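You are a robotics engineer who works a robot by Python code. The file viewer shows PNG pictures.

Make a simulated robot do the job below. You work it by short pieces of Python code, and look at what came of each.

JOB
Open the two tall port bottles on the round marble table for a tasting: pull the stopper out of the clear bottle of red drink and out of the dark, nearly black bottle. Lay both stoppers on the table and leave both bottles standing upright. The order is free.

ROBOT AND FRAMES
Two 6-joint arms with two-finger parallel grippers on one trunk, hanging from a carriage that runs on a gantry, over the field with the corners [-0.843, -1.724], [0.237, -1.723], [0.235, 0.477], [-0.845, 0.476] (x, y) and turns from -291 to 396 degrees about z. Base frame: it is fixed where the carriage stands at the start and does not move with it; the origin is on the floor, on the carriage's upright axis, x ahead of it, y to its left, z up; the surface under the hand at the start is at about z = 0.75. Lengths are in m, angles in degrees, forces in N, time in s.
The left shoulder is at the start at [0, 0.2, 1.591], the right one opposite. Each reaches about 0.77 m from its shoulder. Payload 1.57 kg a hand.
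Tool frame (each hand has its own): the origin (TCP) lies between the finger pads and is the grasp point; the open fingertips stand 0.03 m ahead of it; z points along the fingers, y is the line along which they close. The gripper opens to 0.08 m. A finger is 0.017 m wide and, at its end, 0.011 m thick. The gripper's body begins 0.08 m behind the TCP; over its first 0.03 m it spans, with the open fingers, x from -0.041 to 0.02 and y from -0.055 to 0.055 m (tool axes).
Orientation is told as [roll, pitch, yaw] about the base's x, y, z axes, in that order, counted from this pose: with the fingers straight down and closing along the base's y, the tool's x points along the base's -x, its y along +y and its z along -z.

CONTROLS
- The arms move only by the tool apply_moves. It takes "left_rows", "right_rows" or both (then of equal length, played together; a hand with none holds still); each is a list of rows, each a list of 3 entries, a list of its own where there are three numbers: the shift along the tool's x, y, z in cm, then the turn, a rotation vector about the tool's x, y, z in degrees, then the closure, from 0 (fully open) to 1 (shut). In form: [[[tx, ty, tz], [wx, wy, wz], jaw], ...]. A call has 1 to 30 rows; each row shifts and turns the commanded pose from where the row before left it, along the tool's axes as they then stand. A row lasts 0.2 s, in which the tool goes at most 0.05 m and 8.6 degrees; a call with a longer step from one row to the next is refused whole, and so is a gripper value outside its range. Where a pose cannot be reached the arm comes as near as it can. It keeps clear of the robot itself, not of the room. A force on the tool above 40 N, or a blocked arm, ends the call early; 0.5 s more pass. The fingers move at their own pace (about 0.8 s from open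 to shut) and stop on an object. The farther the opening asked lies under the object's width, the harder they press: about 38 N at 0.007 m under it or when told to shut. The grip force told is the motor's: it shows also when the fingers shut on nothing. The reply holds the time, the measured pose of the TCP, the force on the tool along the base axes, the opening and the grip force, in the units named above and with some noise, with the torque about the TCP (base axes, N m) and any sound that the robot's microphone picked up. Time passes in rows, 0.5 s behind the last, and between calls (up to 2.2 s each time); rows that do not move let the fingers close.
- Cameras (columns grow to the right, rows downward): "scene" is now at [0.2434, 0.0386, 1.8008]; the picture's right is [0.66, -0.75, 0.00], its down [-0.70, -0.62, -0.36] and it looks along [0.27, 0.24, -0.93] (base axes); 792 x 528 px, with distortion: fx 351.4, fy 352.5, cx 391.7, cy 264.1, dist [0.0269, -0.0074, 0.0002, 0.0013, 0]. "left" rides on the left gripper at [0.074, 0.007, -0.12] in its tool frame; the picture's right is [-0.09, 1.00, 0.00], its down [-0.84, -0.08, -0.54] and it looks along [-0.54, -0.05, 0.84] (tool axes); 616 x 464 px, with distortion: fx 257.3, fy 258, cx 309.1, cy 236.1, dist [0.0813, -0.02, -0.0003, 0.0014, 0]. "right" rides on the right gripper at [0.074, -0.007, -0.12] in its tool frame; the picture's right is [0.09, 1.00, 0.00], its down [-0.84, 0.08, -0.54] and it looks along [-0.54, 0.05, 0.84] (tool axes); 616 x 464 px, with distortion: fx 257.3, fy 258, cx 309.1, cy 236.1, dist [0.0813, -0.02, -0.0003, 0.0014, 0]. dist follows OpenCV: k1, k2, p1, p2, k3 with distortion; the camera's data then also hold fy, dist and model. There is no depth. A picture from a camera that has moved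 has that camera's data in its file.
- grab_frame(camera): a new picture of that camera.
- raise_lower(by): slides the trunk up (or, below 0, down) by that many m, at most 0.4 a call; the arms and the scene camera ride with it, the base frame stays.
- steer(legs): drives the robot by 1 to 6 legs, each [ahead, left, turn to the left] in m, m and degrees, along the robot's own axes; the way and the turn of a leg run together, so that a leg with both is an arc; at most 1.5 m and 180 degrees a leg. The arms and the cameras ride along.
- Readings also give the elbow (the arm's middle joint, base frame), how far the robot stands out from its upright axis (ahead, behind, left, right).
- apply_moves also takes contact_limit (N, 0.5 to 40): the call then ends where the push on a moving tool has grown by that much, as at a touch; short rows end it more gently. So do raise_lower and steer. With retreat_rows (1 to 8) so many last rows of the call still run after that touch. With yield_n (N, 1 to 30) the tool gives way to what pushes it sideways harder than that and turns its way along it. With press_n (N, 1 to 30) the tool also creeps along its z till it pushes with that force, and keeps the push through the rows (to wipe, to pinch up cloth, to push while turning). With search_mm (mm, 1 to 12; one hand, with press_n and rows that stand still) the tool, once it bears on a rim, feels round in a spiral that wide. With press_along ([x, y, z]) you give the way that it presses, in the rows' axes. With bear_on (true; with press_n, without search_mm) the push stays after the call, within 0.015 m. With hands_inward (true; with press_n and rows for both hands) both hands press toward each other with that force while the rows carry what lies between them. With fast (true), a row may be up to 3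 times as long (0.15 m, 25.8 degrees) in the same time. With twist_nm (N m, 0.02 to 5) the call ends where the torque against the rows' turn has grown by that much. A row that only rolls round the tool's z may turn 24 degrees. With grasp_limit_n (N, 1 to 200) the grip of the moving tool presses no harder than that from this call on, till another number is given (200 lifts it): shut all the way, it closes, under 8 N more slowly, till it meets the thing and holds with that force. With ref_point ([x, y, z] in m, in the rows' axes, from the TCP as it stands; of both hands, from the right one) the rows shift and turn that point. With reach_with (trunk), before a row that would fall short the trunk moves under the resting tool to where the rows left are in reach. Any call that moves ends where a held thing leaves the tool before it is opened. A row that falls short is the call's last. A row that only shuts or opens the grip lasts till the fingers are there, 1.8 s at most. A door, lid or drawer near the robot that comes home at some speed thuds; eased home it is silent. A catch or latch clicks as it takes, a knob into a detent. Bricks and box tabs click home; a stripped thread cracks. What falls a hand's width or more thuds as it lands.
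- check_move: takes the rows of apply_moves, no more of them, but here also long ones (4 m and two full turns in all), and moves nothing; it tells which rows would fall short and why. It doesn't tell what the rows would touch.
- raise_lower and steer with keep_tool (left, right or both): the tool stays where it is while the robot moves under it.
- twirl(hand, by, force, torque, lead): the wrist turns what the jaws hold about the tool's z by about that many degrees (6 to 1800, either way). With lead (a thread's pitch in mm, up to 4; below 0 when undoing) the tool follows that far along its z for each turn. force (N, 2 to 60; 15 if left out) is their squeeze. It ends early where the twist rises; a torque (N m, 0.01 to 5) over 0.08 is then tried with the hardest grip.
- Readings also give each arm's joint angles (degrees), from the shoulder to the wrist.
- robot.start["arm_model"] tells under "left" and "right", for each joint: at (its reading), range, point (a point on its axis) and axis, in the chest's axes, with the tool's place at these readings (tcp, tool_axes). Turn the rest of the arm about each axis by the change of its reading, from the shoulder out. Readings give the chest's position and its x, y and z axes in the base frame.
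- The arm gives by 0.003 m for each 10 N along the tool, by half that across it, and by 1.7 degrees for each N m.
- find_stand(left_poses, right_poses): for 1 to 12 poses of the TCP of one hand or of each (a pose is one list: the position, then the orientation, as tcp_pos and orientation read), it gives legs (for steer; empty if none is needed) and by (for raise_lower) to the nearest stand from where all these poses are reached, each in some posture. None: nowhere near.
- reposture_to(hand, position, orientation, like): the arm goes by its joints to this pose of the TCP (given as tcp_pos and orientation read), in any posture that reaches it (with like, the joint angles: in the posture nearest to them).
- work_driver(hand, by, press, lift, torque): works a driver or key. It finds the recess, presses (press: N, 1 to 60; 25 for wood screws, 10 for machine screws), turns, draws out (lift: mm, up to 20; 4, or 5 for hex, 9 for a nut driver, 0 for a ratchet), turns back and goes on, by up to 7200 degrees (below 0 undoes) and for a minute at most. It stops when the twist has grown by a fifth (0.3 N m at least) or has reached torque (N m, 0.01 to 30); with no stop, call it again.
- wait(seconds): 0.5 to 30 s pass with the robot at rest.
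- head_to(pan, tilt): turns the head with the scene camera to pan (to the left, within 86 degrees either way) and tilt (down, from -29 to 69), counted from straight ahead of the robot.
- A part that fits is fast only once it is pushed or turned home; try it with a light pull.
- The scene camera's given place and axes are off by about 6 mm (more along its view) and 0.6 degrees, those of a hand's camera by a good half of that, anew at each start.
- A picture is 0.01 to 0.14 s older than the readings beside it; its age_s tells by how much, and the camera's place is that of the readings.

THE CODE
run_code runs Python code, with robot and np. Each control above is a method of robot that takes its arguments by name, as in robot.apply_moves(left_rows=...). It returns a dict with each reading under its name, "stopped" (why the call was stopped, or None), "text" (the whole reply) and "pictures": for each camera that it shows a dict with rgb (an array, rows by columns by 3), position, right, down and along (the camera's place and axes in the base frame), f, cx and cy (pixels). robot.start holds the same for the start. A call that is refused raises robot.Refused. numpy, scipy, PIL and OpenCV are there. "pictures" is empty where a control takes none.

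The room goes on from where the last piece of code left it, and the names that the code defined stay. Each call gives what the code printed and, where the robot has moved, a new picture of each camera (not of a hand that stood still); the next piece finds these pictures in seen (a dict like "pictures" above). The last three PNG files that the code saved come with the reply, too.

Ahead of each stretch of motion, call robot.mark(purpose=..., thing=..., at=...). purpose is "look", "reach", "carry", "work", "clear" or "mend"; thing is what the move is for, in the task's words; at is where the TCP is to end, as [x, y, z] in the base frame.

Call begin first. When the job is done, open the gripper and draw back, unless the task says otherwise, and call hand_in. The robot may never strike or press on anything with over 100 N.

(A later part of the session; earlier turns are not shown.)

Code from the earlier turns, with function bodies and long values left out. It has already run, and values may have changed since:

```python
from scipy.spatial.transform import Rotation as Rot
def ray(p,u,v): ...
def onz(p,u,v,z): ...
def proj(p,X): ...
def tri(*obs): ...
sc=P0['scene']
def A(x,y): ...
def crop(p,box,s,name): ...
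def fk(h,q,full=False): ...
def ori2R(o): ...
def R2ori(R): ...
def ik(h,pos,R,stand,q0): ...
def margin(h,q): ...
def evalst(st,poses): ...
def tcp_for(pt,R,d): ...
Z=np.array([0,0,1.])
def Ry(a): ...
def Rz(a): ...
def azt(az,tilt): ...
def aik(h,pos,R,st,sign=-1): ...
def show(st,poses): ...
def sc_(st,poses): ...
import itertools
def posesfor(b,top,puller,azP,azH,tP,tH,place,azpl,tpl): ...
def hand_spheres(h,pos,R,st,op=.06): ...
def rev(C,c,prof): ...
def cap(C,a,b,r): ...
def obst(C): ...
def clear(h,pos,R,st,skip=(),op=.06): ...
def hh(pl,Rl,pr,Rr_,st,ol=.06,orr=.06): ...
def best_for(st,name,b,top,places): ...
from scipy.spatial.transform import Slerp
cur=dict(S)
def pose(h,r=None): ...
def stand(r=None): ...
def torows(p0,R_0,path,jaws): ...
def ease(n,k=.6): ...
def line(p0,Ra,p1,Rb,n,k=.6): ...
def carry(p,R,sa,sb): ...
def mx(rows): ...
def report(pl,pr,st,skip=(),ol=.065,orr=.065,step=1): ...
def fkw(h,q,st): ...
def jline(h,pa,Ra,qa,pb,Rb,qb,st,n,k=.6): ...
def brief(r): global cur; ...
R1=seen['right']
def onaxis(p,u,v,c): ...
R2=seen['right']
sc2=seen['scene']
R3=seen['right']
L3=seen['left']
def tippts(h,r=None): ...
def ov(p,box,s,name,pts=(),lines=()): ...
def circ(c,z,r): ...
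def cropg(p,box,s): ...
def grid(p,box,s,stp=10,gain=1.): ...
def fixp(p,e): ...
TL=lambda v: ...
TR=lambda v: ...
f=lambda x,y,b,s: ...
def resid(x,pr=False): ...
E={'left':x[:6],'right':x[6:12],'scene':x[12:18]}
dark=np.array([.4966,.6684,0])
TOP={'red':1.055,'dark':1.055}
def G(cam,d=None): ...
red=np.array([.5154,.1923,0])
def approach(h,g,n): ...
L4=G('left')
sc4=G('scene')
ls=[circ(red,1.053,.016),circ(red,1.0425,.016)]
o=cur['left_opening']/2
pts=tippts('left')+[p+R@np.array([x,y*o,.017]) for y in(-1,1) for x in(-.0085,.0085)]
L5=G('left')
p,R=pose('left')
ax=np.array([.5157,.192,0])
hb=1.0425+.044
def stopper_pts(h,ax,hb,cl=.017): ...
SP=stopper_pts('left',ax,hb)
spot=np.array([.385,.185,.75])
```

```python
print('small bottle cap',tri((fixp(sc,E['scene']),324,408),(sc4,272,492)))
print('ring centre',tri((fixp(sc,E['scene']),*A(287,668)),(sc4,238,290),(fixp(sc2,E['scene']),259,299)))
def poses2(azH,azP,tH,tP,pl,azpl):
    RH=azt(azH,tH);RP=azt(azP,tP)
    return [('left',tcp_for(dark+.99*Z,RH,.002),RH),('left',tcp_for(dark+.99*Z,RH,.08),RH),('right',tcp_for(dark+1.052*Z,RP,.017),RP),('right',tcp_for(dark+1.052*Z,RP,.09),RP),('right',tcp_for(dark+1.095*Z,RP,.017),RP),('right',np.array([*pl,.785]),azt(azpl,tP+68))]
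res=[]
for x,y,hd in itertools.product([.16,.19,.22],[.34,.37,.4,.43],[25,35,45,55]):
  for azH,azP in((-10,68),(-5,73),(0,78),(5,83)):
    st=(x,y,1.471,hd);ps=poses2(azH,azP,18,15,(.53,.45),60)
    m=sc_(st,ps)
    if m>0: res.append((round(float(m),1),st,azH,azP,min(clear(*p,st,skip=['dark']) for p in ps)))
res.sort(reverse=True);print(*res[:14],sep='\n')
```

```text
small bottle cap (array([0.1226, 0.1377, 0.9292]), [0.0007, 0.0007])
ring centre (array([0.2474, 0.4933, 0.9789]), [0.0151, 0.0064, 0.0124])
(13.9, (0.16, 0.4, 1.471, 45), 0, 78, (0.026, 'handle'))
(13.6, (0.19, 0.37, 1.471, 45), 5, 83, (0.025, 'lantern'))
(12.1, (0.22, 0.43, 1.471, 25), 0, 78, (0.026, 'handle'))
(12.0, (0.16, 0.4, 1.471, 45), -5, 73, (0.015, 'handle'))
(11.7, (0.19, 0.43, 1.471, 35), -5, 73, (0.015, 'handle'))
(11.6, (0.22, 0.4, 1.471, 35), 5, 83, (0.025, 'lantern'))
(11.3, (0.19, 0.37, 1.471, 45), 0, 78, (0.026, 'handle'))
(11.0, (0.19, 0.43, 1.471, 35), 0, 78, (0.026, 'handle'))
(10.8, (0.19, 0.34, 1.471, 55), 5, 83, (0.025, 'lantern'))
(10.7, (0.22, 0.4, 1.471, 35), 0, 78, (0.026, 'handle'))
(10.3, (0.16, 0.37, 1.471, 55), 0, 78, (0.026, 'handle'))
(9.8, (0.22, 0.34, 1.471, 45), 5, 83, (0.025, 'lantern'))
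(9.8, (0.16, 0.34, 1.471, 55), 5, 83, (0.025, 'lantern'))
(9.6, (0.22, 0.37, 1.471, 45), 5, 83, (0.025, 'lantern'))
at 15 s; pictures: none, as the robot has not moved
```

```python
st2=(.19,.40,1.471,40)
show(st2,poses2(0,78,18,15,(.53,.45),60))
def bez(Pts,s):
    Pts=[np.array(p,float) for p in Pts]
    while len(Pts)>1: Pts=[a*(1-s)+b*s for a,b in zip(Pts[:-1],Pts[1:])]
    return Pts[0]
def bpath(Pts,Ra,Rb,n,k=.7,r0=0,r1=1):
    sl=Slerp([0,1],Rot.from_matrix([Ra,Rb]));return [(bez(Pts,s),sl(float(np.clip((s-r0)/(r1-r0),0,1))).as_matrix()) for s in ease(n,k)]
s1=stand()
RH2=azt(0,18);RP2=azt(78,15)
preR2=tcp_for(dark+1.052*Z,RP2,.095);preL2=tcp_for(dark+.99*Z,RH2,.085)
tR=carry(preR2+[0,-.005,.07],azt(78,8),st2,s1);tL=carry(preL2+[0,0,.11],azt(0,12),st2,s1)
print('transit',tL[0],tR[0])
for t in np.linspace(0,1,9):
    s=tuple(np.array(s1)*(1-t)+np.array(st2)*t)
    print(round(t,2),clear('left',*carry(*tL,s1,s),s),clear('right',*carry(*tR,s1,s),s))
p,R=pose('left');Rp=azt(-14,83);endL=np.array([.385,.185,.75+.035+.010])
n=15
pl=bpath([p,p+[-.12,.01,.005],endL+[-.01,.005,.14],endL],R,Rp,n,r1=.95)
pr_,Rr_=pose('right');back=pr_-Rr_[:,2]*.085
pr=[(pr_,Rr_)]*2+bpath([pr_,back,back+[-.01,-.03,.02],tR[0]],Rr_,tR[1],n-2)
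report(pl,pr,s1,ol=.032,orr=.06)
rl=torows(p,R,pl,[1]*n);rr=torows(pr_,Rr_,pr,[.25]*n)
print(mx(rl),mx(rr),robot.check_move(left_rows=rl,right_rows=rr)['text'])
```

```text
(0.19, 0.4, 1.471, 40)
    l [0.495 0.668 0.991] [-12, 1, 0, 70, 88, -26, -97]
    l [0.421 0.668 1.015] [-1, -13, 0, 91, 77, -38, -88]
    r [0.493 0.652 1.056] [-16, -6, 0, 92, 62, -24, -66]
    r [0.479 0.583 1.075] [-7, -19, 0, 107, 65, -33, -69]
    r [0.493 0.652 1.099] [-16, -7, 0, 103, 46, -30, -48]
    r [0.53  0.45  0.785] [-2, 15, 0, 34, 3, -43, -20]
transit [0.4838 0.1985 1.1266] [0.4991 0.0864 1.1469]
0.0 (0.058, 'red') (0.094, 'red')
0.12 (0.056, 'handle') (0.08, 'red')
0.25 (0.044, 'handle') (0.079, 'red')
0.38 (0.041, 'lantern') (0.051, 'red')
0.5 (0.039, 'lantern') (0.039, 'red')
0.62 (0.039, 'lantern') (0.062, 'red')
0.75 (0.04, 'handle') (0.099, 'red')
0.88 (0.063, 'lantern') (0.077, 'handle')
1.0 (0.074, 'dark') (0.069, 'handle')
0 [0.491 0.197 1.101] [-13, -19, 116, 34, -28, -36] (0.029, 'red') | [0.516 0.192 0.986] [-20, 2, 64, 104, -28, -114] (0.011, 'red') hh 0.057
1 [0.477 0.198 1.099] [-13, -21, 120, 29, -33, -31] (0.027, 'red') | [0.516 0.192 0.986] [-20, 2, 64, 104, -28, -114] (0.011, 'red') hh 0.052
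2 [0.46  0.199 1.095] [-13, -24, 123, 25, -37, -27] (0.027, 'red') | [0.512 0.185 0.988] [-19, 0, 66, 103, -28, -112] (0.011, 'red') hh 0.047
3 [0.442 0.2   1.085] [-13, -25, 126, 20, -43, -23] (0.032, 'red') | [0.507 0.174 0.991] [-18, -2, 70, 101, -29, -111] (0.009, 'red') hh 0.043
4 [0.425 0.2   1.069] [-15, -26, 128, 16, -48, -19] (0.044, 'red') | [0.5   0.161 0.996] [-17, -6, 74, 100, -29, -109] (0.011, 'red') hh 0.036
5 [0.41  0.199 1.047] [-17, -27, 127, 12, -53, -15] (0.059, 'red') | [0.494 0.146 1.003] [-15, -9, 79, 99, -30, -108] (0.018, 'red') hh 0.023
6 [0.398 0.197 1.018] [-19, -25, 124, 8, -57, -12] (0.072, 'red') | [0.488 0.131 1.011] [-13, -12, 83, 97, -31, -106] (0.027, 'red') hh 0.029
7 [0.39  0.195 0.985] [-21, -23, 118, 5, -60, -8] (0.071, 'red') | [0.483 0.118 1.023] [-11, -15, 88, 95, -32, -104] (0.036, 'red') hh 0.058
8 [0.385 0.193 0.949] [-23, -20, 111, 3, -62, -6] (0.067, 'red') | [0.481 0.107 1.037] [-8, -18, 93, 92, -33, -100] (0.043, 'red') hh 0.061
9 [0.382 0.191 0.913] [-25, -15, 101, 2, -63, -4] (0.067, 'handle') | [0.481 0.099 1.055] [-7, -20, 98, 88, -34, -95] (0.048, 'red') hh 0.072
10 [0.382 0.189 0.879] [-26, -10, 90, 1, -63, -3] (0.072, 'handle') | [0.484 0.093 1.076] [-5, -21, 104, 84, -35, -89] (0.052, 'red') hh 0.089
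11 [0.382 0.187 0.849] [-27, -5, 78, 1, -61, -2] (0.068, 'gar') | [0.488 0.09  1.097] [-5, -22, 109, 78, -35, -82] (0.061, 'red') hh 0.086
12 [0.383 0.186 0.825] [-27, 1, 66, 0, -59, -2] (0.058, 'gar') | [0.492 0.088 1.118] [-4, -22, 114, 73, -36, -75] (0.073, 'red') hh 0.089
13 [0.384 0.185 0.807] [-27, 5, 56, 0, -54, -2] (0.053, 'gar') | [0.496 0.087 1.135] [-4, -22, 118, 68, -37, -69] (0.085, 'red') hh 0.105
14 [0.385 0.185 0.795] [-27, 7, 49, 0, -50, -2] (0.052, 'gar') | [0.499 0.086 1.147] [-4, -22, 120, 65, -38, -65] (0.094, 'red') hh 0.121
(np.float64(3.63), np.float64(6.65)) (np.float64(2.23), np.float64(1.33)) left hand would fall short: row 8, 9, 10, 11, 12 (row 8: joint 5 at its end (1 is at the shoulder); short by 0.02 m and 5.0 degrees; another posture of the arm reaches the last pose; with reach_with the robot looks for a place from which the rows are in reach)
at 15 s; pictures: scene
```

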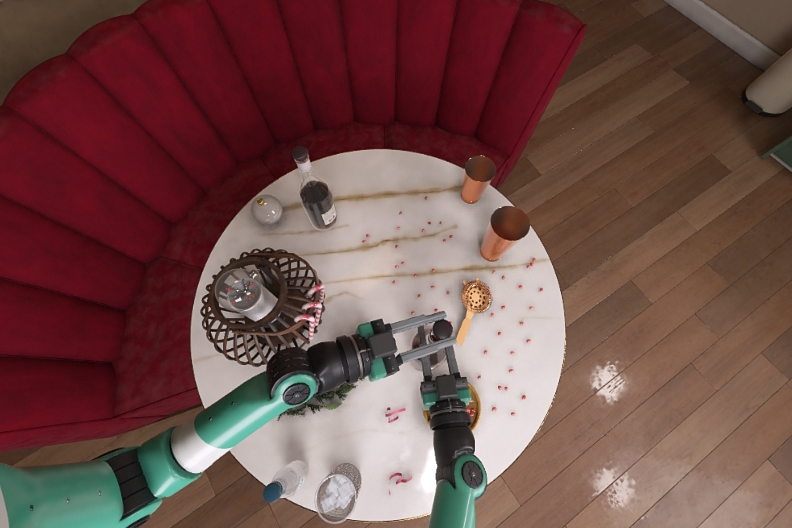

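```python
def bpath(Pts,Ra,Rb,n,k=.7,g=lambda s:s):
    sl=Slerp([0,1],Rot.from_matrix([Ra,Rb]));return [(bez(Pts,s),sl(float(np.clip(g(s),0,1))).as_matrix()) for s in ease(n,k)]
n=16
pl=[(p,R)]+bpath([p,p+[-.12,.01,0],endL+[-.01,.005,.14],endL],R,Rp,n,k=.8,g=lambda s:.45*s+.55*s**2.2)
tR=(tR[0]+[0,0,.008],tR[1])
pr=[(pr_,Rr_)]+bpath([pr_,back,back+[-.01,-.03,.02],tR[0]],Rr_,tR[1],n-4,k=.5)+[tR]*4
report(pl,pr,s1,ol=.032,orr=.06)
rl=torows(p,R,pl,[1]*(n+1));rr=torows(pr_,Rr_,pr,[.25]*(n+1))
c=robot.check_move(left_rows=rl,right_rows=rr)['text'];print(mx(rl),mx(rr),c)
if c.startswith('every') and mx(rl)[1]<8.6:
    robot.mark(purpose='carry',thing='stopper of the clear bottle of red drink',at=[.385,.185,.785])
    brief(robot.apply_moves(left_rows=rl,right_rows=rr))
```

```text
0 [0.5   0.197 1.101] [-13, -18, 113, 38, -26, -39] (0.03, 'red') | [0.516 0.192 0.986] [-20, 2, 64, 104, -28, -114] (0.011, 'red') hh 0.06
1 [0.493 0.197 1.101] [-13, -19, 114, 37, -26, -39] (0.029, 'red') | [0.51  0.181 0.989] [-19, -1, 68, 102, -28, -112] (0.01, 'red') hh 0.064
2 [0.481 0.198 1.099] [-12, -21, 116, 36, -28, -38] (0.028, 'red') | [0.504 0.168 0.993] [-18, -4, 72, 101, -29, -110] (0.009, 'red') hh 0.068
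3 [0.466 0.199 1.096] [-12, -24, 119, 35, -29, -37] (0.027, 'red') | [0.497 0.153 0.999] [-16, -7, 76, 99, -30, -109] (0.013, 'red') hh 0.068
4 [0.449 0.2   1.088] [-12, -27, 121, 33, -30, -36] (0.029, 'red') | [0.49  0.139 1.007] [-14, -11, 81, 98, -31, -107] (0.022, 'red') hh 0.053
5 [0.432 0.2   1.075] [-12, -29, 121, 31, -31, -34] (0.037, 'red') | [0.485 0.125 1.017] [-12, -14, 86, 96, -32, -105] (0.031, 'red') hh 0.034
6 [0.417 0.199 1.056] [-13, -31, 121, 27, -32, -31] (0.05, 'red') | [0.482 0.113 1.031] [-10, -17, 91, 93, -33, -102] (0.04, 'red') hh 0.02
7 [0.404 0.198 1.031] [-15, -31, 119, 22, -34, -26] (0.063, 'red') | [0.481 0.103 1.048] [-8, -19, 96, 90, -34, -97] (0.046, 'red') hh 0.037
8 [0.394 0.196 1.   ] [-18, -30, 116, 15, -36, -20] (0.071, 'red') | [0.482 0.096 1.068] [-6, -21, 102, 85, -34, -91] (0.05, 'red') hh 0.081
9 [0.387 0.194 0.967] [-20, -28, 111, 10, -39, -14] (0.065, 'handle') | [0.486 0.091 1.091] [-5, -22, 108, 80, -35, -84] (0.058, 'red') hh 0.099
10 [0.383 0.192 0.932] [-23, -24, 104, 6, -43, -9] (0.059, 'handle') | [0.49  0.088 1.114] [-4, -22, 113, 74, -36, -76] (0.071, 'red') hh 0.122
11 [0.382 0.19  0.898] [-24, -19, 96, 3, -46, -6] (0.061, 'handle') | [0.495 0.087 1.136] [-4, -22, 118, 68, -37, -69] (0.087, 'red') hh 0.15
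12 [0.382 0.188 0.866] [-26, -13, 87, 2, -49, -4] (0.07, 'handle') | [0.499 0.086 1.155] [-4, -22, 122, 63, -39, -62] (0.101, 'red') hh 0.146
13 [0.382 0.187 0.84 ] [-26, -7, 77, 1, -51, -3] (0.065, 'gar') | [0.499 0.086 1.155] [-4, -22, 122, 63, -39, -62] (0.101, 'red') hh 0.14
14 [0.383 0.186 0.818] [-27, -1, 66, 1, -52, -2] (0.057, 'gar') | [0.499 0.086 1.155] [-4, -22, 122, 63, -39, -62] (0.101, 'red') hh 0.133
15 [0.384 0.185 0.804] [-27, 4, 57, 0, -51, -2] (0.053, 'gar') | [0.499 0.086 1.155] [-4, -22, 122, 63, -39, -62] (0.101, 'red') hh 0.128
16 [0.385 0.185 0.795] [-27, 7, 49, 0, -50, -2] (0.052, 'gar') | [0.499 0.086 1.155] [-4, -22, 122, 63, -39, -62] (0.101, 'red') hh 0.127
(np.float64(3.52), np.float64(7.0)) (np.float64(2.41), np.float64(1.31)) every row is in reach
stopped: None
left [0.3869, 0.183, 0.7927] [0.0, -7.3, -13.6] F [-0.7, 0.1, -0.4] T [-0.02, 0.0, -0.02] op 0.0318 gf 37.8 q [-27.7, 7.5, 0.0, 48.7, 0.1, -48.9, -0.7]
right [0.5013, 0.0869, 1.1547] [0.0, -81.6, 53.1] F [0.0, 0.2, 0.0] T [0.0, 0.01, 0.02] op 0.06 gf 0.1 q [-3.6, -21.3, 0.0, 122.0, 62.5, -39.5, -61.8]
stand [ 0.165   0.0523  1.4713 14.6782] {"left joints allow a turn about the tool's z of": [170.0, -170.0], "right joints allow a turn about the tool's z of": [230.0, -110.0]}
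at 19 s; pictures: scene, right, left
```

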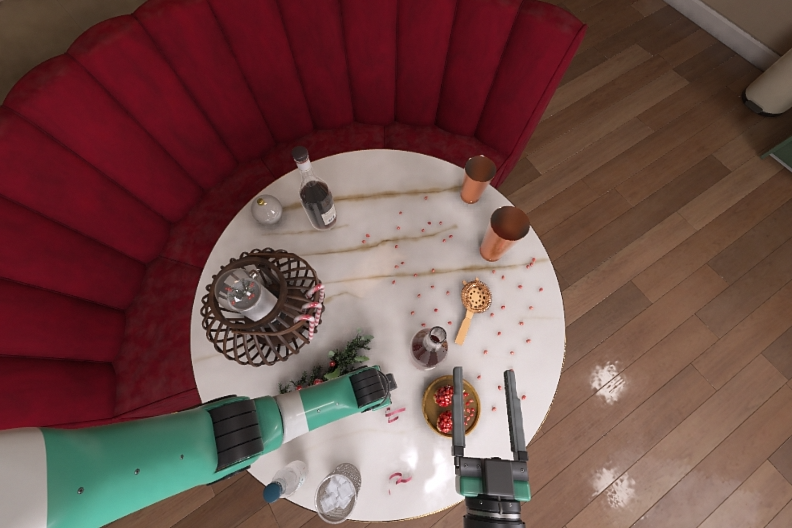

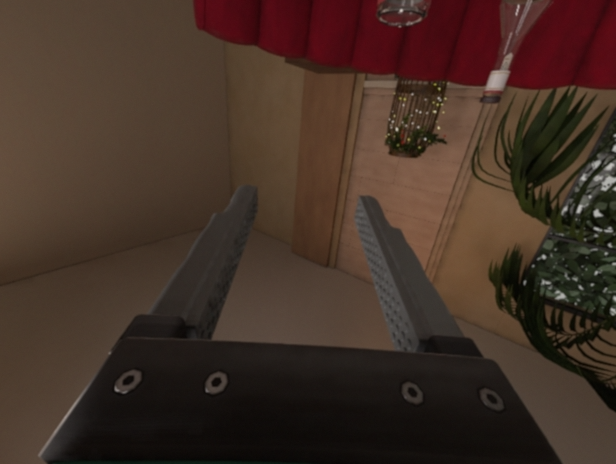

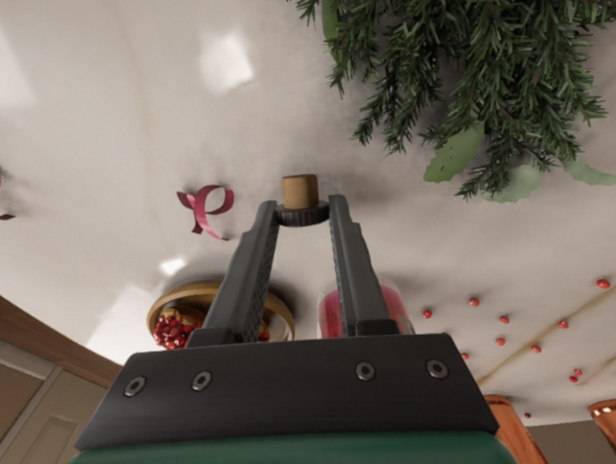

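```python
R6=G('right');L6=G('left')
p,R=pose('left')
dz=np.cumsum([.003,.002,.002,.0015,.0015,.0015,.0015])
rl=torows(p,R,[(p-d*Z,R) for d in dz],[1]*len(dz))
r=robot.apply_moves(left_rows=rl,contact_limit=2.5);brief(r)
```

```text
stopped: stopped in row 6 (left hand): the force on the tool changed by as much as was asked; the commanded pose now lies on the row's line, as far along as the tool got
left [0.3866, 0.1834, 0.7865] [0.0, -7.3, -13.6] F [-1.1, -0.2, 1.3] T [-0.01, 0.01, -0.02] op 0.0318 gf 38.4 q [-27.5, 9.2, 0.0, 43.8, 0.2, -45.7, -0.9]
right [0.5013, 0.0869, 1.1547] [0.0, -81.7, 52.9] F [-0.8, -0.1, 0.0] T [0.03, -0.04, 0.0] op 0.06 gf 0.0 q [-3.5, -21.3, 0.0, 122.0, 62.5, -39.6, -61.8]
stand [ 0.165   0.0523  1.4712 14.6782] {"left joints allow a turn about the tool's z of": [170.0, -170.0], 'stopped in row 6 (left hand)': "the force on the tool changed by as much as was asked; the commanded pose now lies on the row's line, as far along as the tool got"}
at 21 s; pictures: scene, left
```

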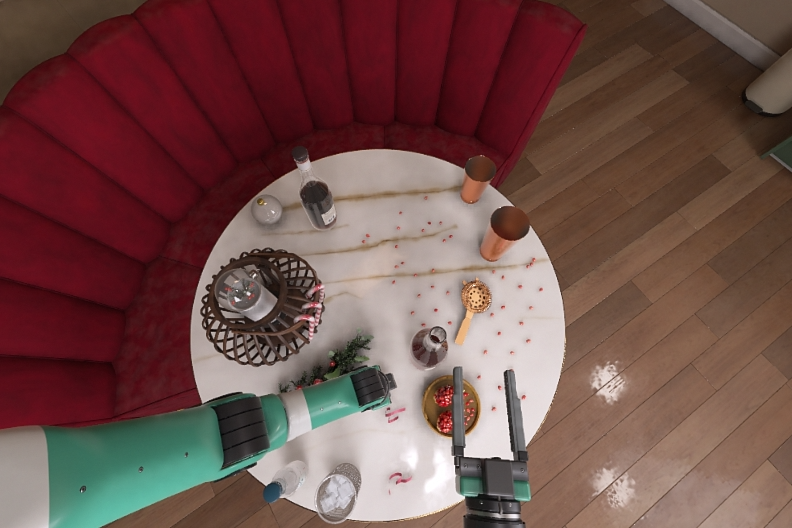

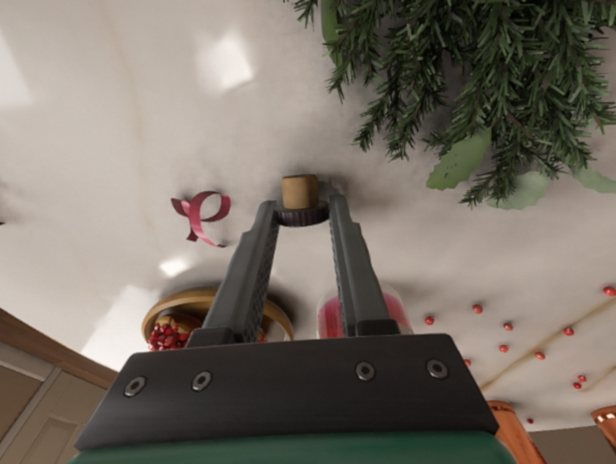

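```python
p,R=pose('left')
tL=carry(preL2+[-.008,0,.125],azt(0,10),st2,s1)
n=15
pl=[(p,R)]+bpath([p,p+[-.002,0,.13],np.array([.37,.205,1.12]),tL[0]],R,tL[1],n,k=.7,g=lambda s:1-(.45*(1-s)+.55*(1-s)**1.8))
report(pl,[pose('right')]*(n+1),s1,ol=.06,orr=.06)
rl=torows(p,R,pl,[.25]*(n+1))
c=robot.check_move(left_rows=rl)['text'];print(mx(rl),c)
cl=min(clear('left',*a,s1)[0] for a in pl[1:]);print(cl)
if c.startswith('every') and mx(rl)[1]<8.6 and cl>.02:
    robot.mark(purpose='clear',thing='stopper of the clear bottle of red drink',at=tL[0].tolist())
    brief(robot.apply_moves(left_rows=rl))
```

```text
0 [0.387 0.183 0.786] [-27, 10, 43, 0, -46, -1] (0.04, 'gar') | [0.501 0.087 1.155] [-4, -21, 122, 63, -39, -62] (0.1, 'red') hh 0.133
1 [0.386 0.183 0.797] [-27, 5, 53, 1, -48, -2] (0.042, 'gar') | [0.501 0.087 1.155] [-4, -21, 122, 63, -39, -62] (0.1, 'red') hh 0.135
2 [0.386 0.184 0.815] [-26, -1, 65, 2, -49, -4] (0.047, 'gar') | [0.501 0.087 1.155] [-4, -21, 122, 63, -39, -62] (0.1, 'red') hh 0.139
3 [0.386 0.184 0.839] [-25, -7, 76, 4, -49, -7] (0.058, 'gar') | [0.501 0.087 1.155] [-4, -21, 122, 63, -39, -62] (0.1, 'red') hh 0.147
4 [0.385 0.186 0.869] [-23, -14, 87, 7, -47, -11] (0.063, 'red') | [0.501 0.087 1.155] [-4, -21, 122, 63, -39, -62] (0.1, 'red') hh 0.155
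5 [0.385 0.187 0.905] [-20, -19, 97, 12, -45, -18] (0.059, 'handle') | [0.501 0.087 1.155] [-4, -21, 122, 63, -39, -62] (0.1, 'red') hh 0.163
6 [0.386 0.19  0.944] [-16, -24, 106, 20, -44, -27] (0.057, 'handle') | [0.501 0.087 1.155] [-4, -21, 122, 63, -39, -62] (0.1, 'red') hh 0.15
7 [0.389 0.192 0.985] [-10, -28, 113, 30, -43, -39] (0.066, 'red') | [0.501 0.087 1.155] [-4, -21, 122, 63, -39, -62] (0.1, 'red') hh 0.138
8 [0.394 0.195 1.024] [-4, -30, 118, 40, -45, -50] (0.068, 'red') | [0.501 0.087 1.155] [-4, -21, 122, 63, -39, -62] (0.1, 'red') hh 0.13
9 [0.402 0.198 1.059] [2, -31, 122, 49, -48, -57] (0.059, 'red') | [0.501 0.087 1.155] [-4, -21, 122, 63, -39, -62] (0.1, 'red') hh 0.109
10 [0.413 0.2   1.088] [5, -30, 124, 55, -50, -62] (0.053, 'red') | [0.501 0.087 1.155] [-4, -21, 122, 63, -39, -62] (0.1, 'red') hh 0.08
11 [0.427 0.201 1.11 ] [6, -28, 124, 60, -51, -64] (0.056, 'red') | [0.501 0.087 1.155] [-4, -21, 122, 63, -39, -62] (0.1, 'red') hh 0.056
12 [0.442 0.202 1.125] [5, -25, 124, 62, -50, -65] (0.062, 'red') | [0.501 0.087 1.155] [-4, -21, 122, 63, -39, -62] (0.1, 'red') hh 0.037
13 [0.456 0.202 1.134] [4, -23, 122, 64, -49, -65] (0.068, 'red') | [0.501 0.087 1.155] [-4, -21, 122, 63, -39, -62] (0.1, 'red') hh 0.024
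14 [0.468 0.202 1.139] [4, -21, 120, 66, -48, -66] (0.072, 'red') | [0.501 0.087 1.155] [-4, -21, 122, 63, -39, -62] (0.1, 'red') hh 0.016
15 [0.477 0.202 1.142] [3, -19, 119, 66, -47, -67] (0.074, 'red') | [0.501 0.087 1.155] [-4, -21, 122, 63, -39, -62] (0.1, 'red') hh 0.012
(np.float64(4.06), np.float64(7.52)) every row is in reach
0.042
stopped: None
left [0.4757, 0.1989, 1.1403] [-0.3, -79.7, -25.2] F [0.6, 0.6, 0.7] T [0.02, 0.0, 0.01] op 0.0598 gf 0.0 q [2.6, -19.3, 0.0, 119.2, 65.8, -47.1, -65.9]
right [0.5013, 0.0869, 1.1548] [0.0, -81.6, 53.1] F [-0.6, 0.0, 1.0] T [-0.02, 0.01, 0.03] op 0.06 gf 0.1 q [-3.6, -21.3, 0.0, 122.0, 62.5, -39.5, -61.8]
stand [ 0.165   0.0523  1.4713 14.6782] {"left joints allow a turn about the tool's z of": [100.0, -240.0]}
at 25 s; pictures: scene, left
```

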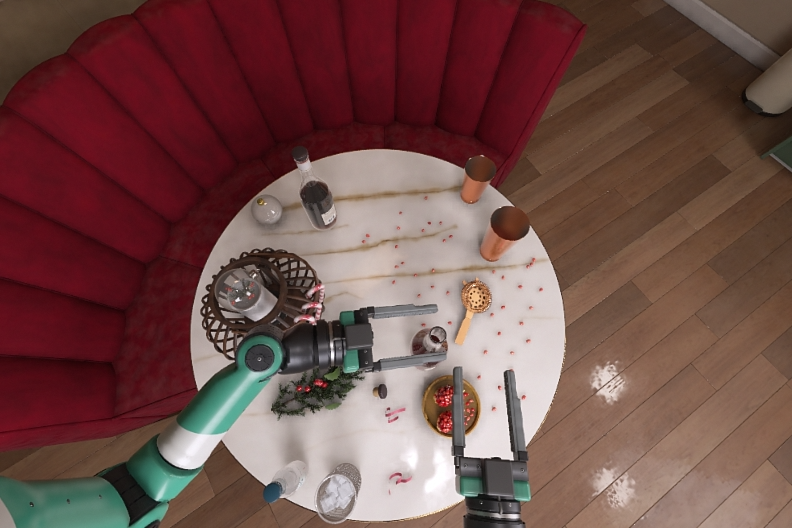

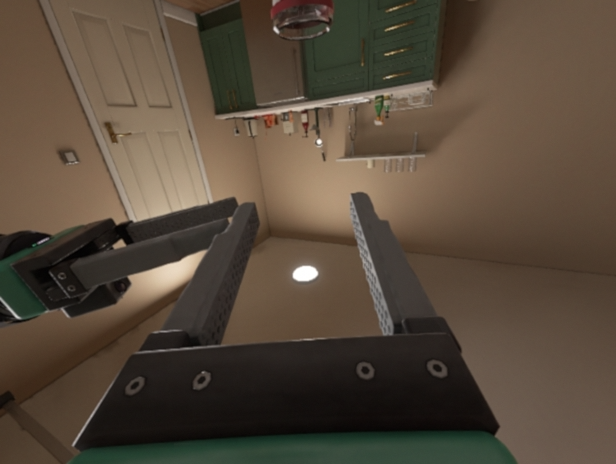

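```python
sc7=G('scene');R1f=fixp(R1,E['right']);R2f=fixp(R2,E['right']);R3f=fixp(R3,E['right'])
Xb,e=tri((R1f,560,103),(sc7,243,296),(fixp(sc,E['scene']),258.5,268));print(Xb,e)
for p_,u,v in((R1f,556,134),(R2f,600,130),(R3f,590,229)): print(onaxis(p_,u,v,Xb))
print('ring/handle',onaxis(R1f,600,85,(.25,.42)),onaxis(R3f,500,197,(.37,.40)))
crop(R1,(440,0,616,160),6,'a.png');crop(R3,(440,100,616,260),6,'b.png');crop(seen['scene'],(350,360,420,430),12,'c.png')
print('stopper',onz(sc7,381,391,.765))
```

```text
[0.246  0.4721 0.9922] [0.0005, 0.0012, 0.0007]
(1.0349, 0.009)
(1.0379, -0.0168)
(1.0354, 0.0119)
ring/handle (0.9828, 0.0354) (1.0017, 0.0212)
stopper [0.3765 0.1761 0.765 ]
at 25 s; pictures: a.png, b.png, c.png
```

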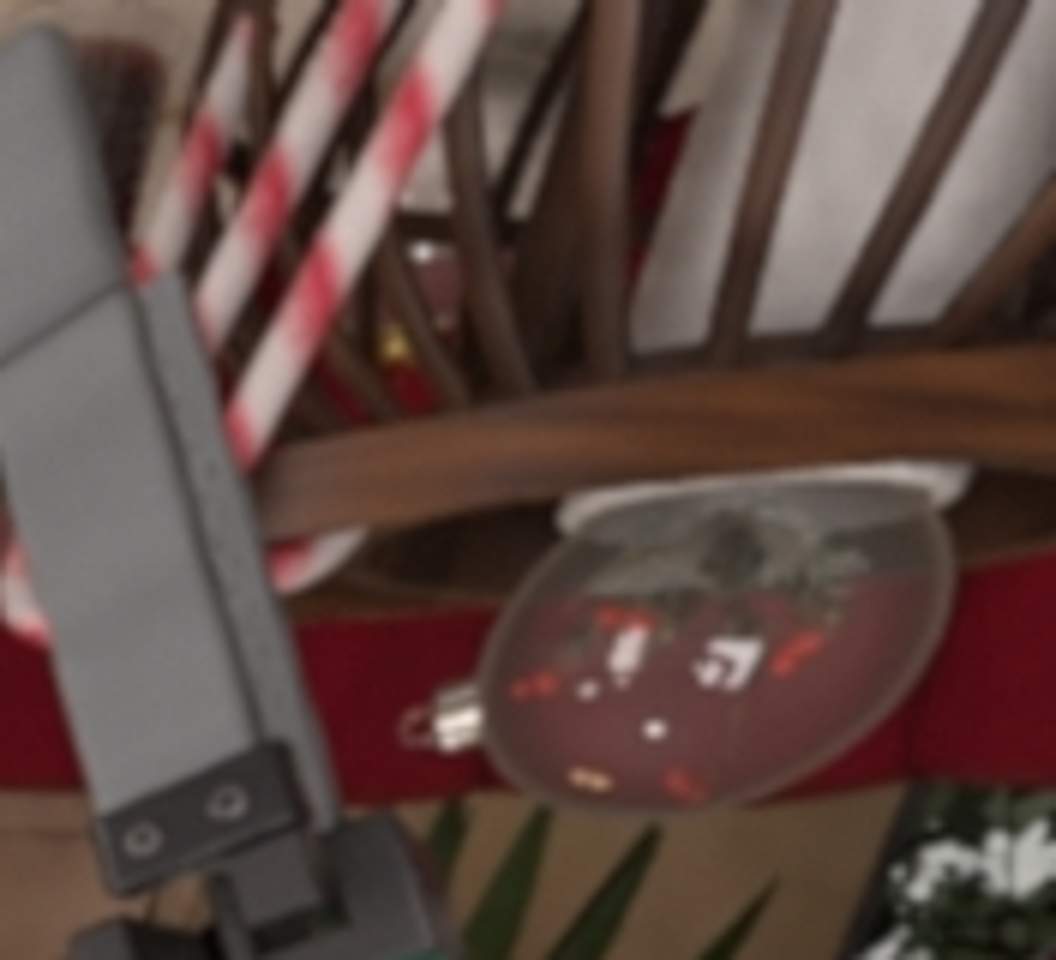

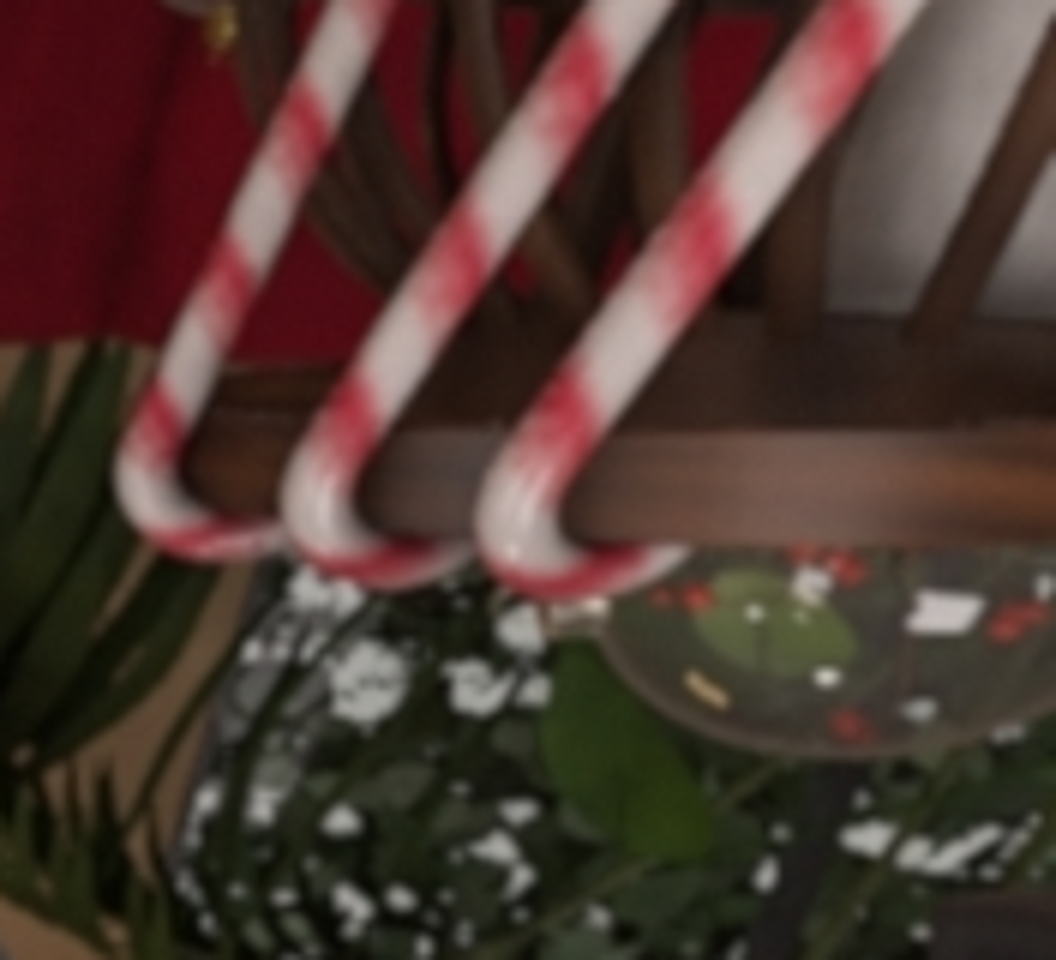

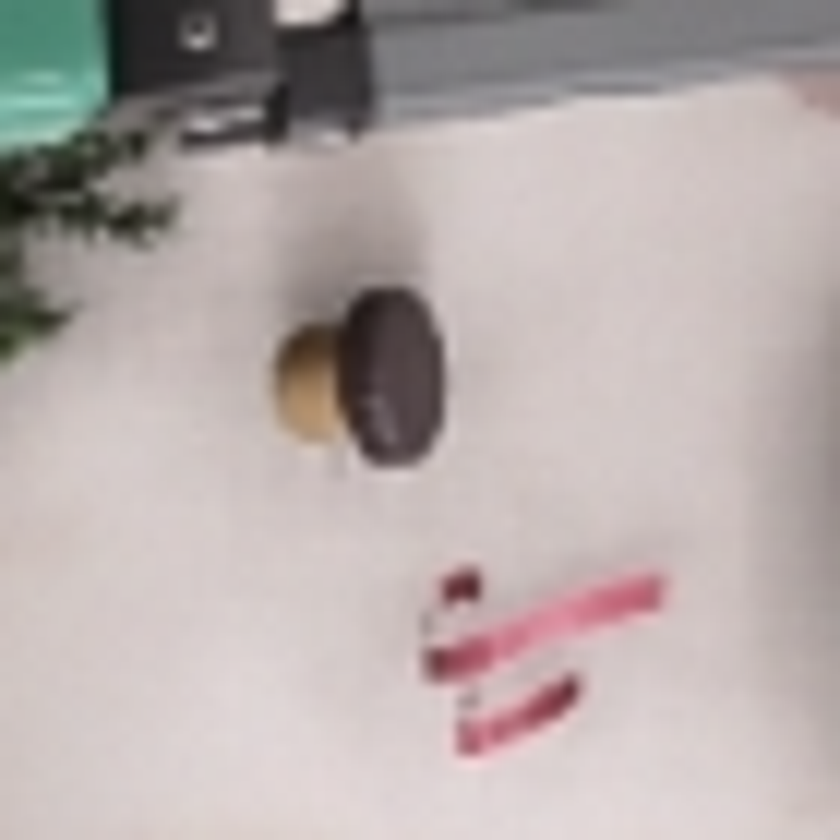

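```python
_ob=obst
def obst(C):
    d=_ob(C);d['bauble']=np.minimum(np.linalg.norm(C-[.246,.472,.995],axis=1)-.043,cap(C,(.26,.472,1.0),(.30,.475,1.02),.012));d['small']=rev(C,(.123,.138),[(.75,.035),(.94,.03)]);return d
rx,ry,rh=cur['robot x, y, heading'];s1=stand()
def Vm(th): th=np.radians(th);return np.array([[np.sin(th),np.cos(th)-1],[1-np.cos(th),np.sin(th)]])/th
dth=40-s1[3];leg=np.linalg.solve(Vm(dth),Rz(s1[3])[:2,:2].T@(np.array(st2[:2])-s1[:2]));print(leg,dth)
mn=1
for t in np.linspace(.01,1,14):
    xy=np.array(s1[:2])+Rz(s1[3])[:2,:2]@Vm(dth*t)@(leg*t);s=(*xy,s1[2],s1[3]+dth*t)
    a=clear('left',*carry(*pose('left'),s1,s),s);b=clear('right',*carry(*pose('right'),s1,s),s);mn=min(mn,a[0],b[0])
    print(np.round(s,3),a,b)
if mn>.028:
    robot.mark(purpose='reach',thing='neck and stopper of the dark bottle',at=(dark+1.052*Z).tolist())
    brief(robot.steer(legs=[[float(leg[0]),float(leg[1]),float(dth)]]))
```

```text
[0.1834 0.2998] 25.321759386346674
[ 0.166  0.056  1.471 14.931] (0.073, 'red') (0.098, 'red')
[ 0.173  0.081  1.471 16.86 ] (0.072, 'red') (0.087, 'red')
[ 0.179  0.107  1.471 18.788] (0.06, 'handle') (0.086, 'red')
[ 0.185  0.134  1.471 20.717] (0.054, 'handle') (0.088, 'red')
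[ 0.189  0.16   1.471 22.645] (0.054, 'handle') (0.059, 'red')
[ 0.193  0.187  1.471 24.573] (0.052, 'lantern') (0.037, 'red')
[ 0.196  0.213  1.471 26.502] (0.037, 'bauble') (0.028, 'red')
[ 0.198  0.24   1.471 28.43 ] (0.032, 'bauble') (0.033, 'red')
[ 0.199  0.267  1.471 30.358] (0.04, 'bauble') (0.052, 'red')
[ 0.199  0.293  1.471 32.287] (0.047, 'handle') (0.079, 'red')
[ 0.198  0.32   1.471 34.215] (0.05, 'handle') (0.101, 'red')
[ 0.196  0.347  1.471 36.143] (0.064, 'lantern') (0.095, 'handle')
[ 0.194  0.373  1.471 38.072] (0.078, 'dark') (0.083, 'handle')
[ 0.19   0.4    1.471 40.   ] (0.089, 'dark') (0.079, 'handle')
at 25 s; pictures: none, as the robot has not moved
```

```python
TOP['red']=1.044
robot.mark(purpose='reach',thing='neck and stopper of the dark bottle',at=(dark+1.052*Z).tolist())
brief(robot.steer(legs=[[float(leg[0]),float(leg[1]),float(dth)]]))
```

```text
stopped: None
left [0.4026, 0.6685, 1.1409] [-0.2, -79.6, 0.4] F [-0.6, 0.0, 0.3] T [0.0, 0.03, -0.02] op 0.0598 gf 0.0 q [2.5, -19.3, 0.0, 119.2, 65.7, -47.1, -65.8]
right [0.474, 0.5772, 1.154] [0.0, -81.7, 78.8] F [-0.3, -0.2, 0.2] T [0.05, 0.0, 0.02] op 0.06 gf 0.1 q [-3.5, -21.3, 0.0, 122.0, 62.5, -39.6, -61.8]
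stand [ 0.1874  0.4005  1.4715 40.4049] {}
at 27 s; pictures: scene, right, left
```

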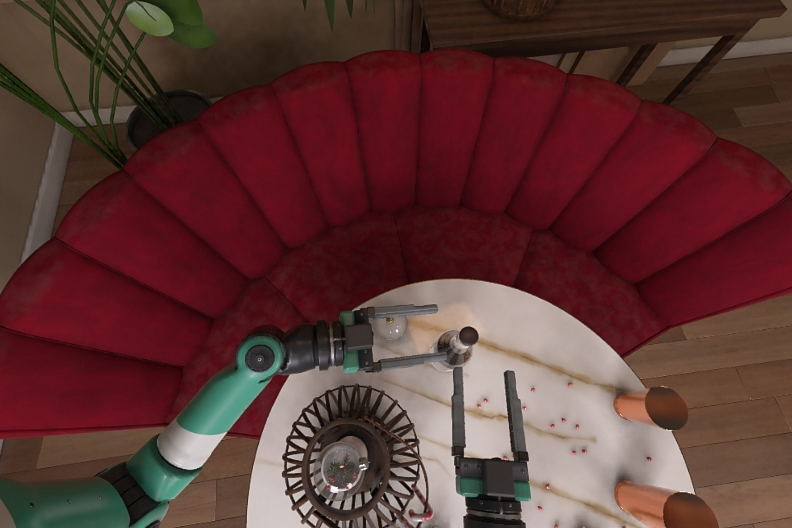

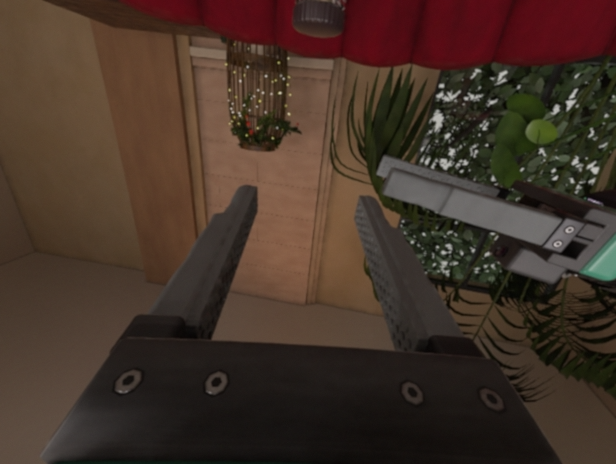

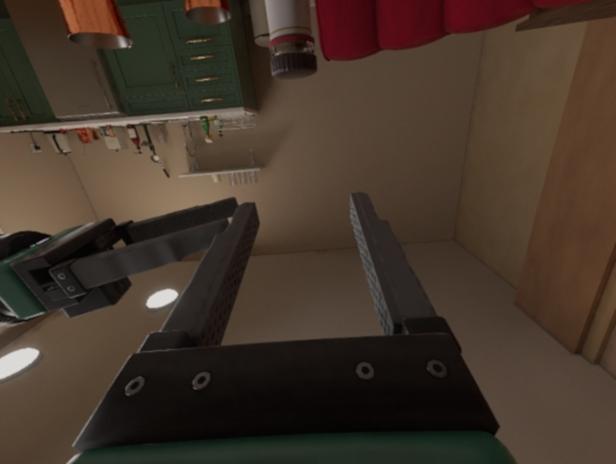

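```python
L8=G('left');R8=G('right');sc8=G('scene')
X,e=tri((L8,293.5,65),(R8,319,19),(sc8,469,335.5));print(X,e,tri((L8,293.5,65),(R8,319,19)))
ls=[circ(X,1.053,.016),circ(X,1.0425,.016)]
ov(L8,(250,0,340,90),9,'a.png',[],ls);ov(R8,(275,0,365,60),9,'b.png',[],ls)
ov(sc8,(260,290,560,528),4,'c.png',[],ls+[circ((.255,.48),.89,.145),circ((.255,.48),.99,.085),circ((.39,.79),.8,.045),circ((.53,.45),.75,.03)])
```

```text
[0.4953 0.6682 1.0483] [0.0008, 0.0015, 0.0018] (array([0.4939, 0.6689, 1.0482]), [0.0003, 0.0003])
at 27 s; pictures: a.png, b.png, c.png
```

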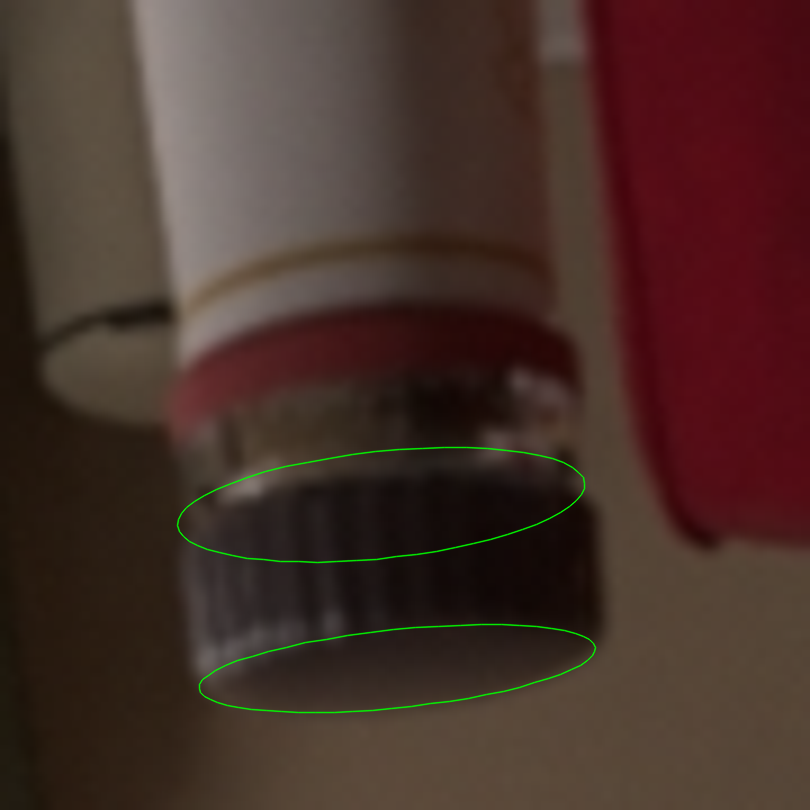

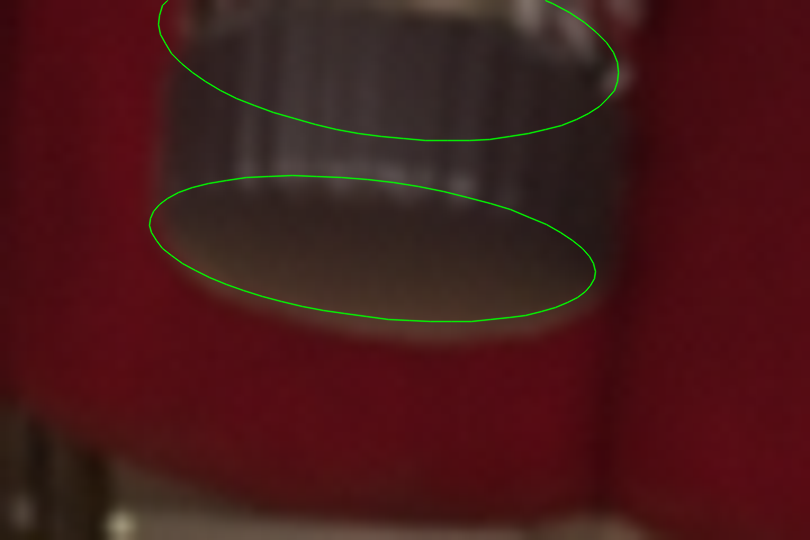

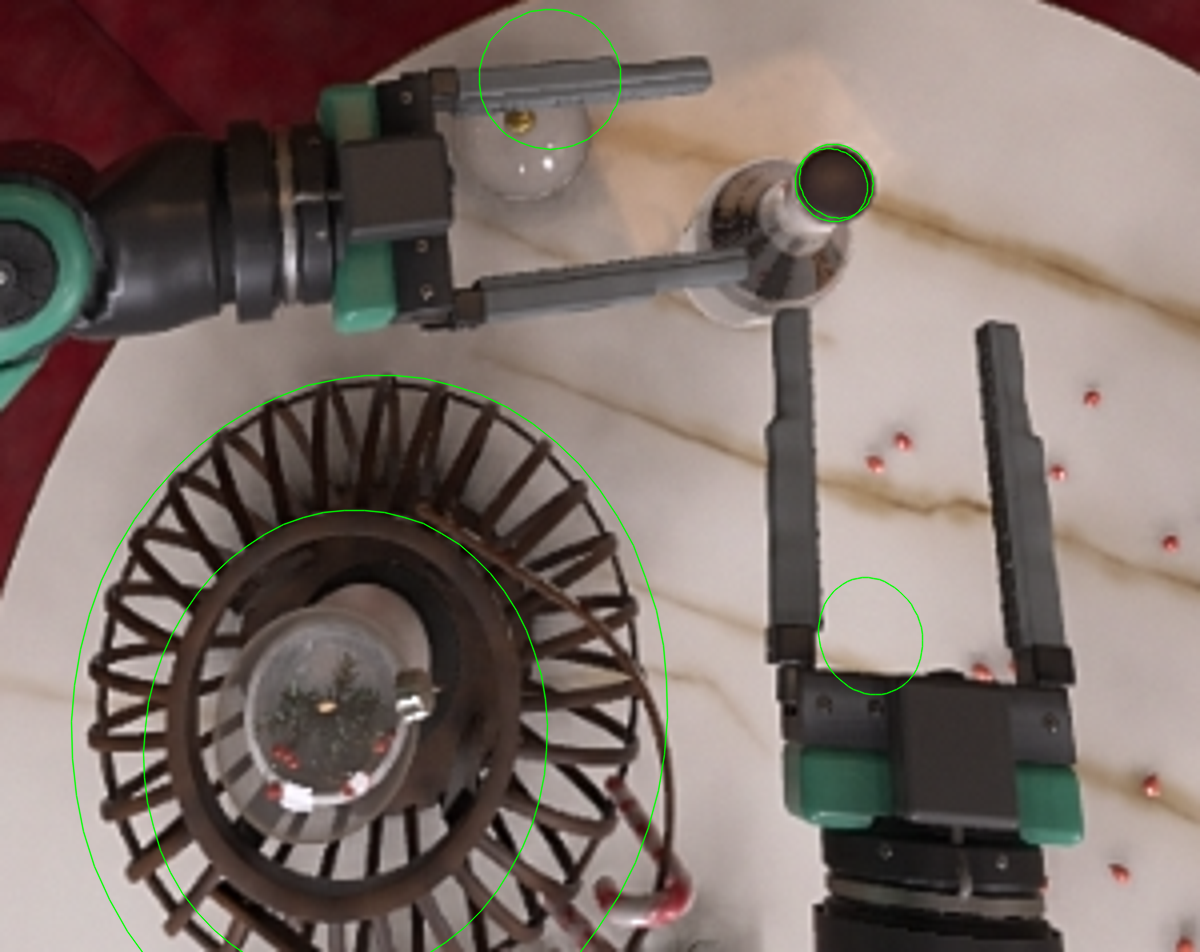

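```python
dark=np.array([.4944,.6687,0]);s2=stand()
RH2=azt(-1,19);RP2=azt(78,15)
gH=(tcp_for(dark+.988*Z,RH2,.002),RH2);gP=(tcp_for(dark+1.0522*Z,RP2,.017),RP2)
n=13
p,R=pose('left');q,Q=pose('right')
pl=bpath([p,p+[0,0,-.09],gH[0]-RH2[:,2]*.095,gH[0]],R,RH2,n,k=.8,g=lambda s:s/.6)
pr=bpath([q,q+[0,0,-.05],gP[0]-RP2[:,2]*.07,gP[0]],Q,RP2,n,k=.8,g=lambda s:s/.6)
report(pl,pr,s2,skip=['dark'],ol=.056,orr=.056)
print([clear('left',*a,s2,op=.056)[0] for a in pl],[clear('right',*a,s2,op=.056)[0] for a in pr])
rl=torows(p,R,pl+[gH],list(np.linspace(.25,.36,n))+[1]);rr=torows(q,Q,pr+[gP],list(np.linspace(.25,.36,n))+[.36])
c=robot.check_move(left_rows=rl,right_rows=rr)['text'];print(c,mx(rl),mx(rr))
cl=min([clear('left',*a,s2,['dark'])[0] for a in pl]+[clear('right',*a,s2,['dark'])[0] for a in pr]);h_=min(hh(*a,*b,s2,.056,.056) for a,b in zip(pl,pr))
if c.startswith('every') and cl>.02 and h_>.008:
    robot.mark(purpose='reach',thing='neck and stopper of the dark bottle',at=gP[0].tolist())
    brief(robot.apply_moves(left_rows=rl,right_rows=rr));print(gH[0],gP[0])
```

```text
0 [0.403 0.669 1.134] [3, -19, 118, 67, -47, -67] (0.1, 'lantern') | [0.474 0.577 1.15 ] [-4, -21, 121, 63, -39, -63] (0.073, 'handle') hh 0.015
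1 [0.403 0.669 1.121] [3, -19, 115, 68, -46, -70] (0.093, 'lantern') | [0.474 0.577 1.143] [-4, -21, 120, 64, -39, -64] (0.068, 'handle') hh 0.018
2 [0.403 0.669 1.105] [3, -19, 112, 69, -46, -73] (0.085, 'lantern') | [0.474 0.578 1.133] [-4, -21, 118, 64, -38, -65] (0.061, 'handle') hh 0.022
3 [0.404 0.669 1.087] [2, -18, 108, 70, -45, -76] (0.077, 'lantern') | [0.475 0.579 1.122] [-5, -21, 116, 64, -37, -66] (0.053, 'handle') hh 0.026
4 [0.406 0.669 1.068] [2, -17, 104, 71, -44, -78] (0.068, 'lantern') | [0.475 0.582 1.11 ] [-6, -20, 114, 64, -36, -66] (0.046, 'handle') hh 0.03
5 [0.411 0.669 1.051] [1, -16, 100, 71, -42, -79] (0.061, 'lantern') | [0.476 0.587 1.099] [-7, -19, 111, 62, -35, -65] (0.04, 'handle') hh 0.033
6 [0.418 0.669 1.035] [-1, -14, 96, 70, -41, -80] (0.055, 'lantern') | [0.478 0.594 1.088] [-8, -18, 109, 60, -33, -64] (0.037, 'handle') hh 0.034
7 [0.429 0.669 1.022] [-3, -11, 92, 72, -38, -81] (0.051, 'lantern') | [0.48  0.604 1.079] [-10, -16, 106, 60, -31, -64] (0.035, 'handle') hh 0.033
8 [0.443 0.669 1.011] [-5, -9, 86, 74, -35, -84] (0.047, 'lantern') | [0.483 0.615 1.071] [-11, -14, 102, 61, -29, -65] (0.037, 'handle') hh 0.034
9 [0.458 0.669 1.002] [-8, -6, 81, 77, -33, -87] (0.047, 'lantern') | [0.485 0.627 1.065] [-13, -11, 99, 62, -27, -66] (0.039, 'handle') hh 0.034
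10 [0.473 0.669 0.996] [-10, -3, 76, 80, -30, -90] (0.05, 'lantern') | [0.488 0.638 1.061] [-14, -9, 96, 62, -26, -66] (0.043, 'handle') hh 0.028
11 [0.485 0.669 0.991] [-11, 0, 72, 83, -29, -93] (0.052, 'lantern') | [0.49  0.647 1.058] [-15, -7, 93, 62, -25, -66] (0.048, 'handle') hh 0.019
12 [0.493 0.669 0.989] [-12, 1, 70, 85, -28, -95] (0.054, 'lantern') | [0.491 0.653 1.057] [-16, -6, 92, 63, -24, -66] (0.051, 'handle') hh 0.014
[0.086, 0.076, 0.065, 0.055, 0.048, 0.044, 0.038, 0.029, 0.019, 0.011, 0.008, 0.009, 0.01] [0.073, 0.068, 0.061, 0.053, 0.046, 0.04, 0.037, 0.034, 0.023, 0.014, 0.009, 0.008, 0.009]
every row is in reach (np.float64(1.87), np.float64(1.62)) (np.float64(1.39), np.float64(1.26))
stopped: None
left [0.4934, 0.6705, 0.9906] [0.9, -71.0, -1.8] F [0.4, -1.4, 1.4] T [0.04, -0.09, 0.03] op 0.0322 gf 37.9 q [-12.2, 1.4, 0.0, 70.1, 84.2, -27.5, -94.0]
right [0.491, 0.6533, 1.0577] [0.3, -75.0, 77.6] F [-0.3, -0.7, 0.9] T [0.01, -0.04, 0.01] op 0.0512 gf 0.1 q [-15.6, -6.5, 0.0, 92.0, 62.8, -24.0, -66.4]
stand [ 0.1875  0.401   1.4715 40.413 ] {"left joints allow a turn about the tool's z of": [80.0, -260.0], "right joints allow a turn about the tool's z of": [240.0, -100.0]}
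[0.4925 0.6687 0.9887] [0.491  0.6526 1.0566]
at 31 s; pictures: scene, right, left
```

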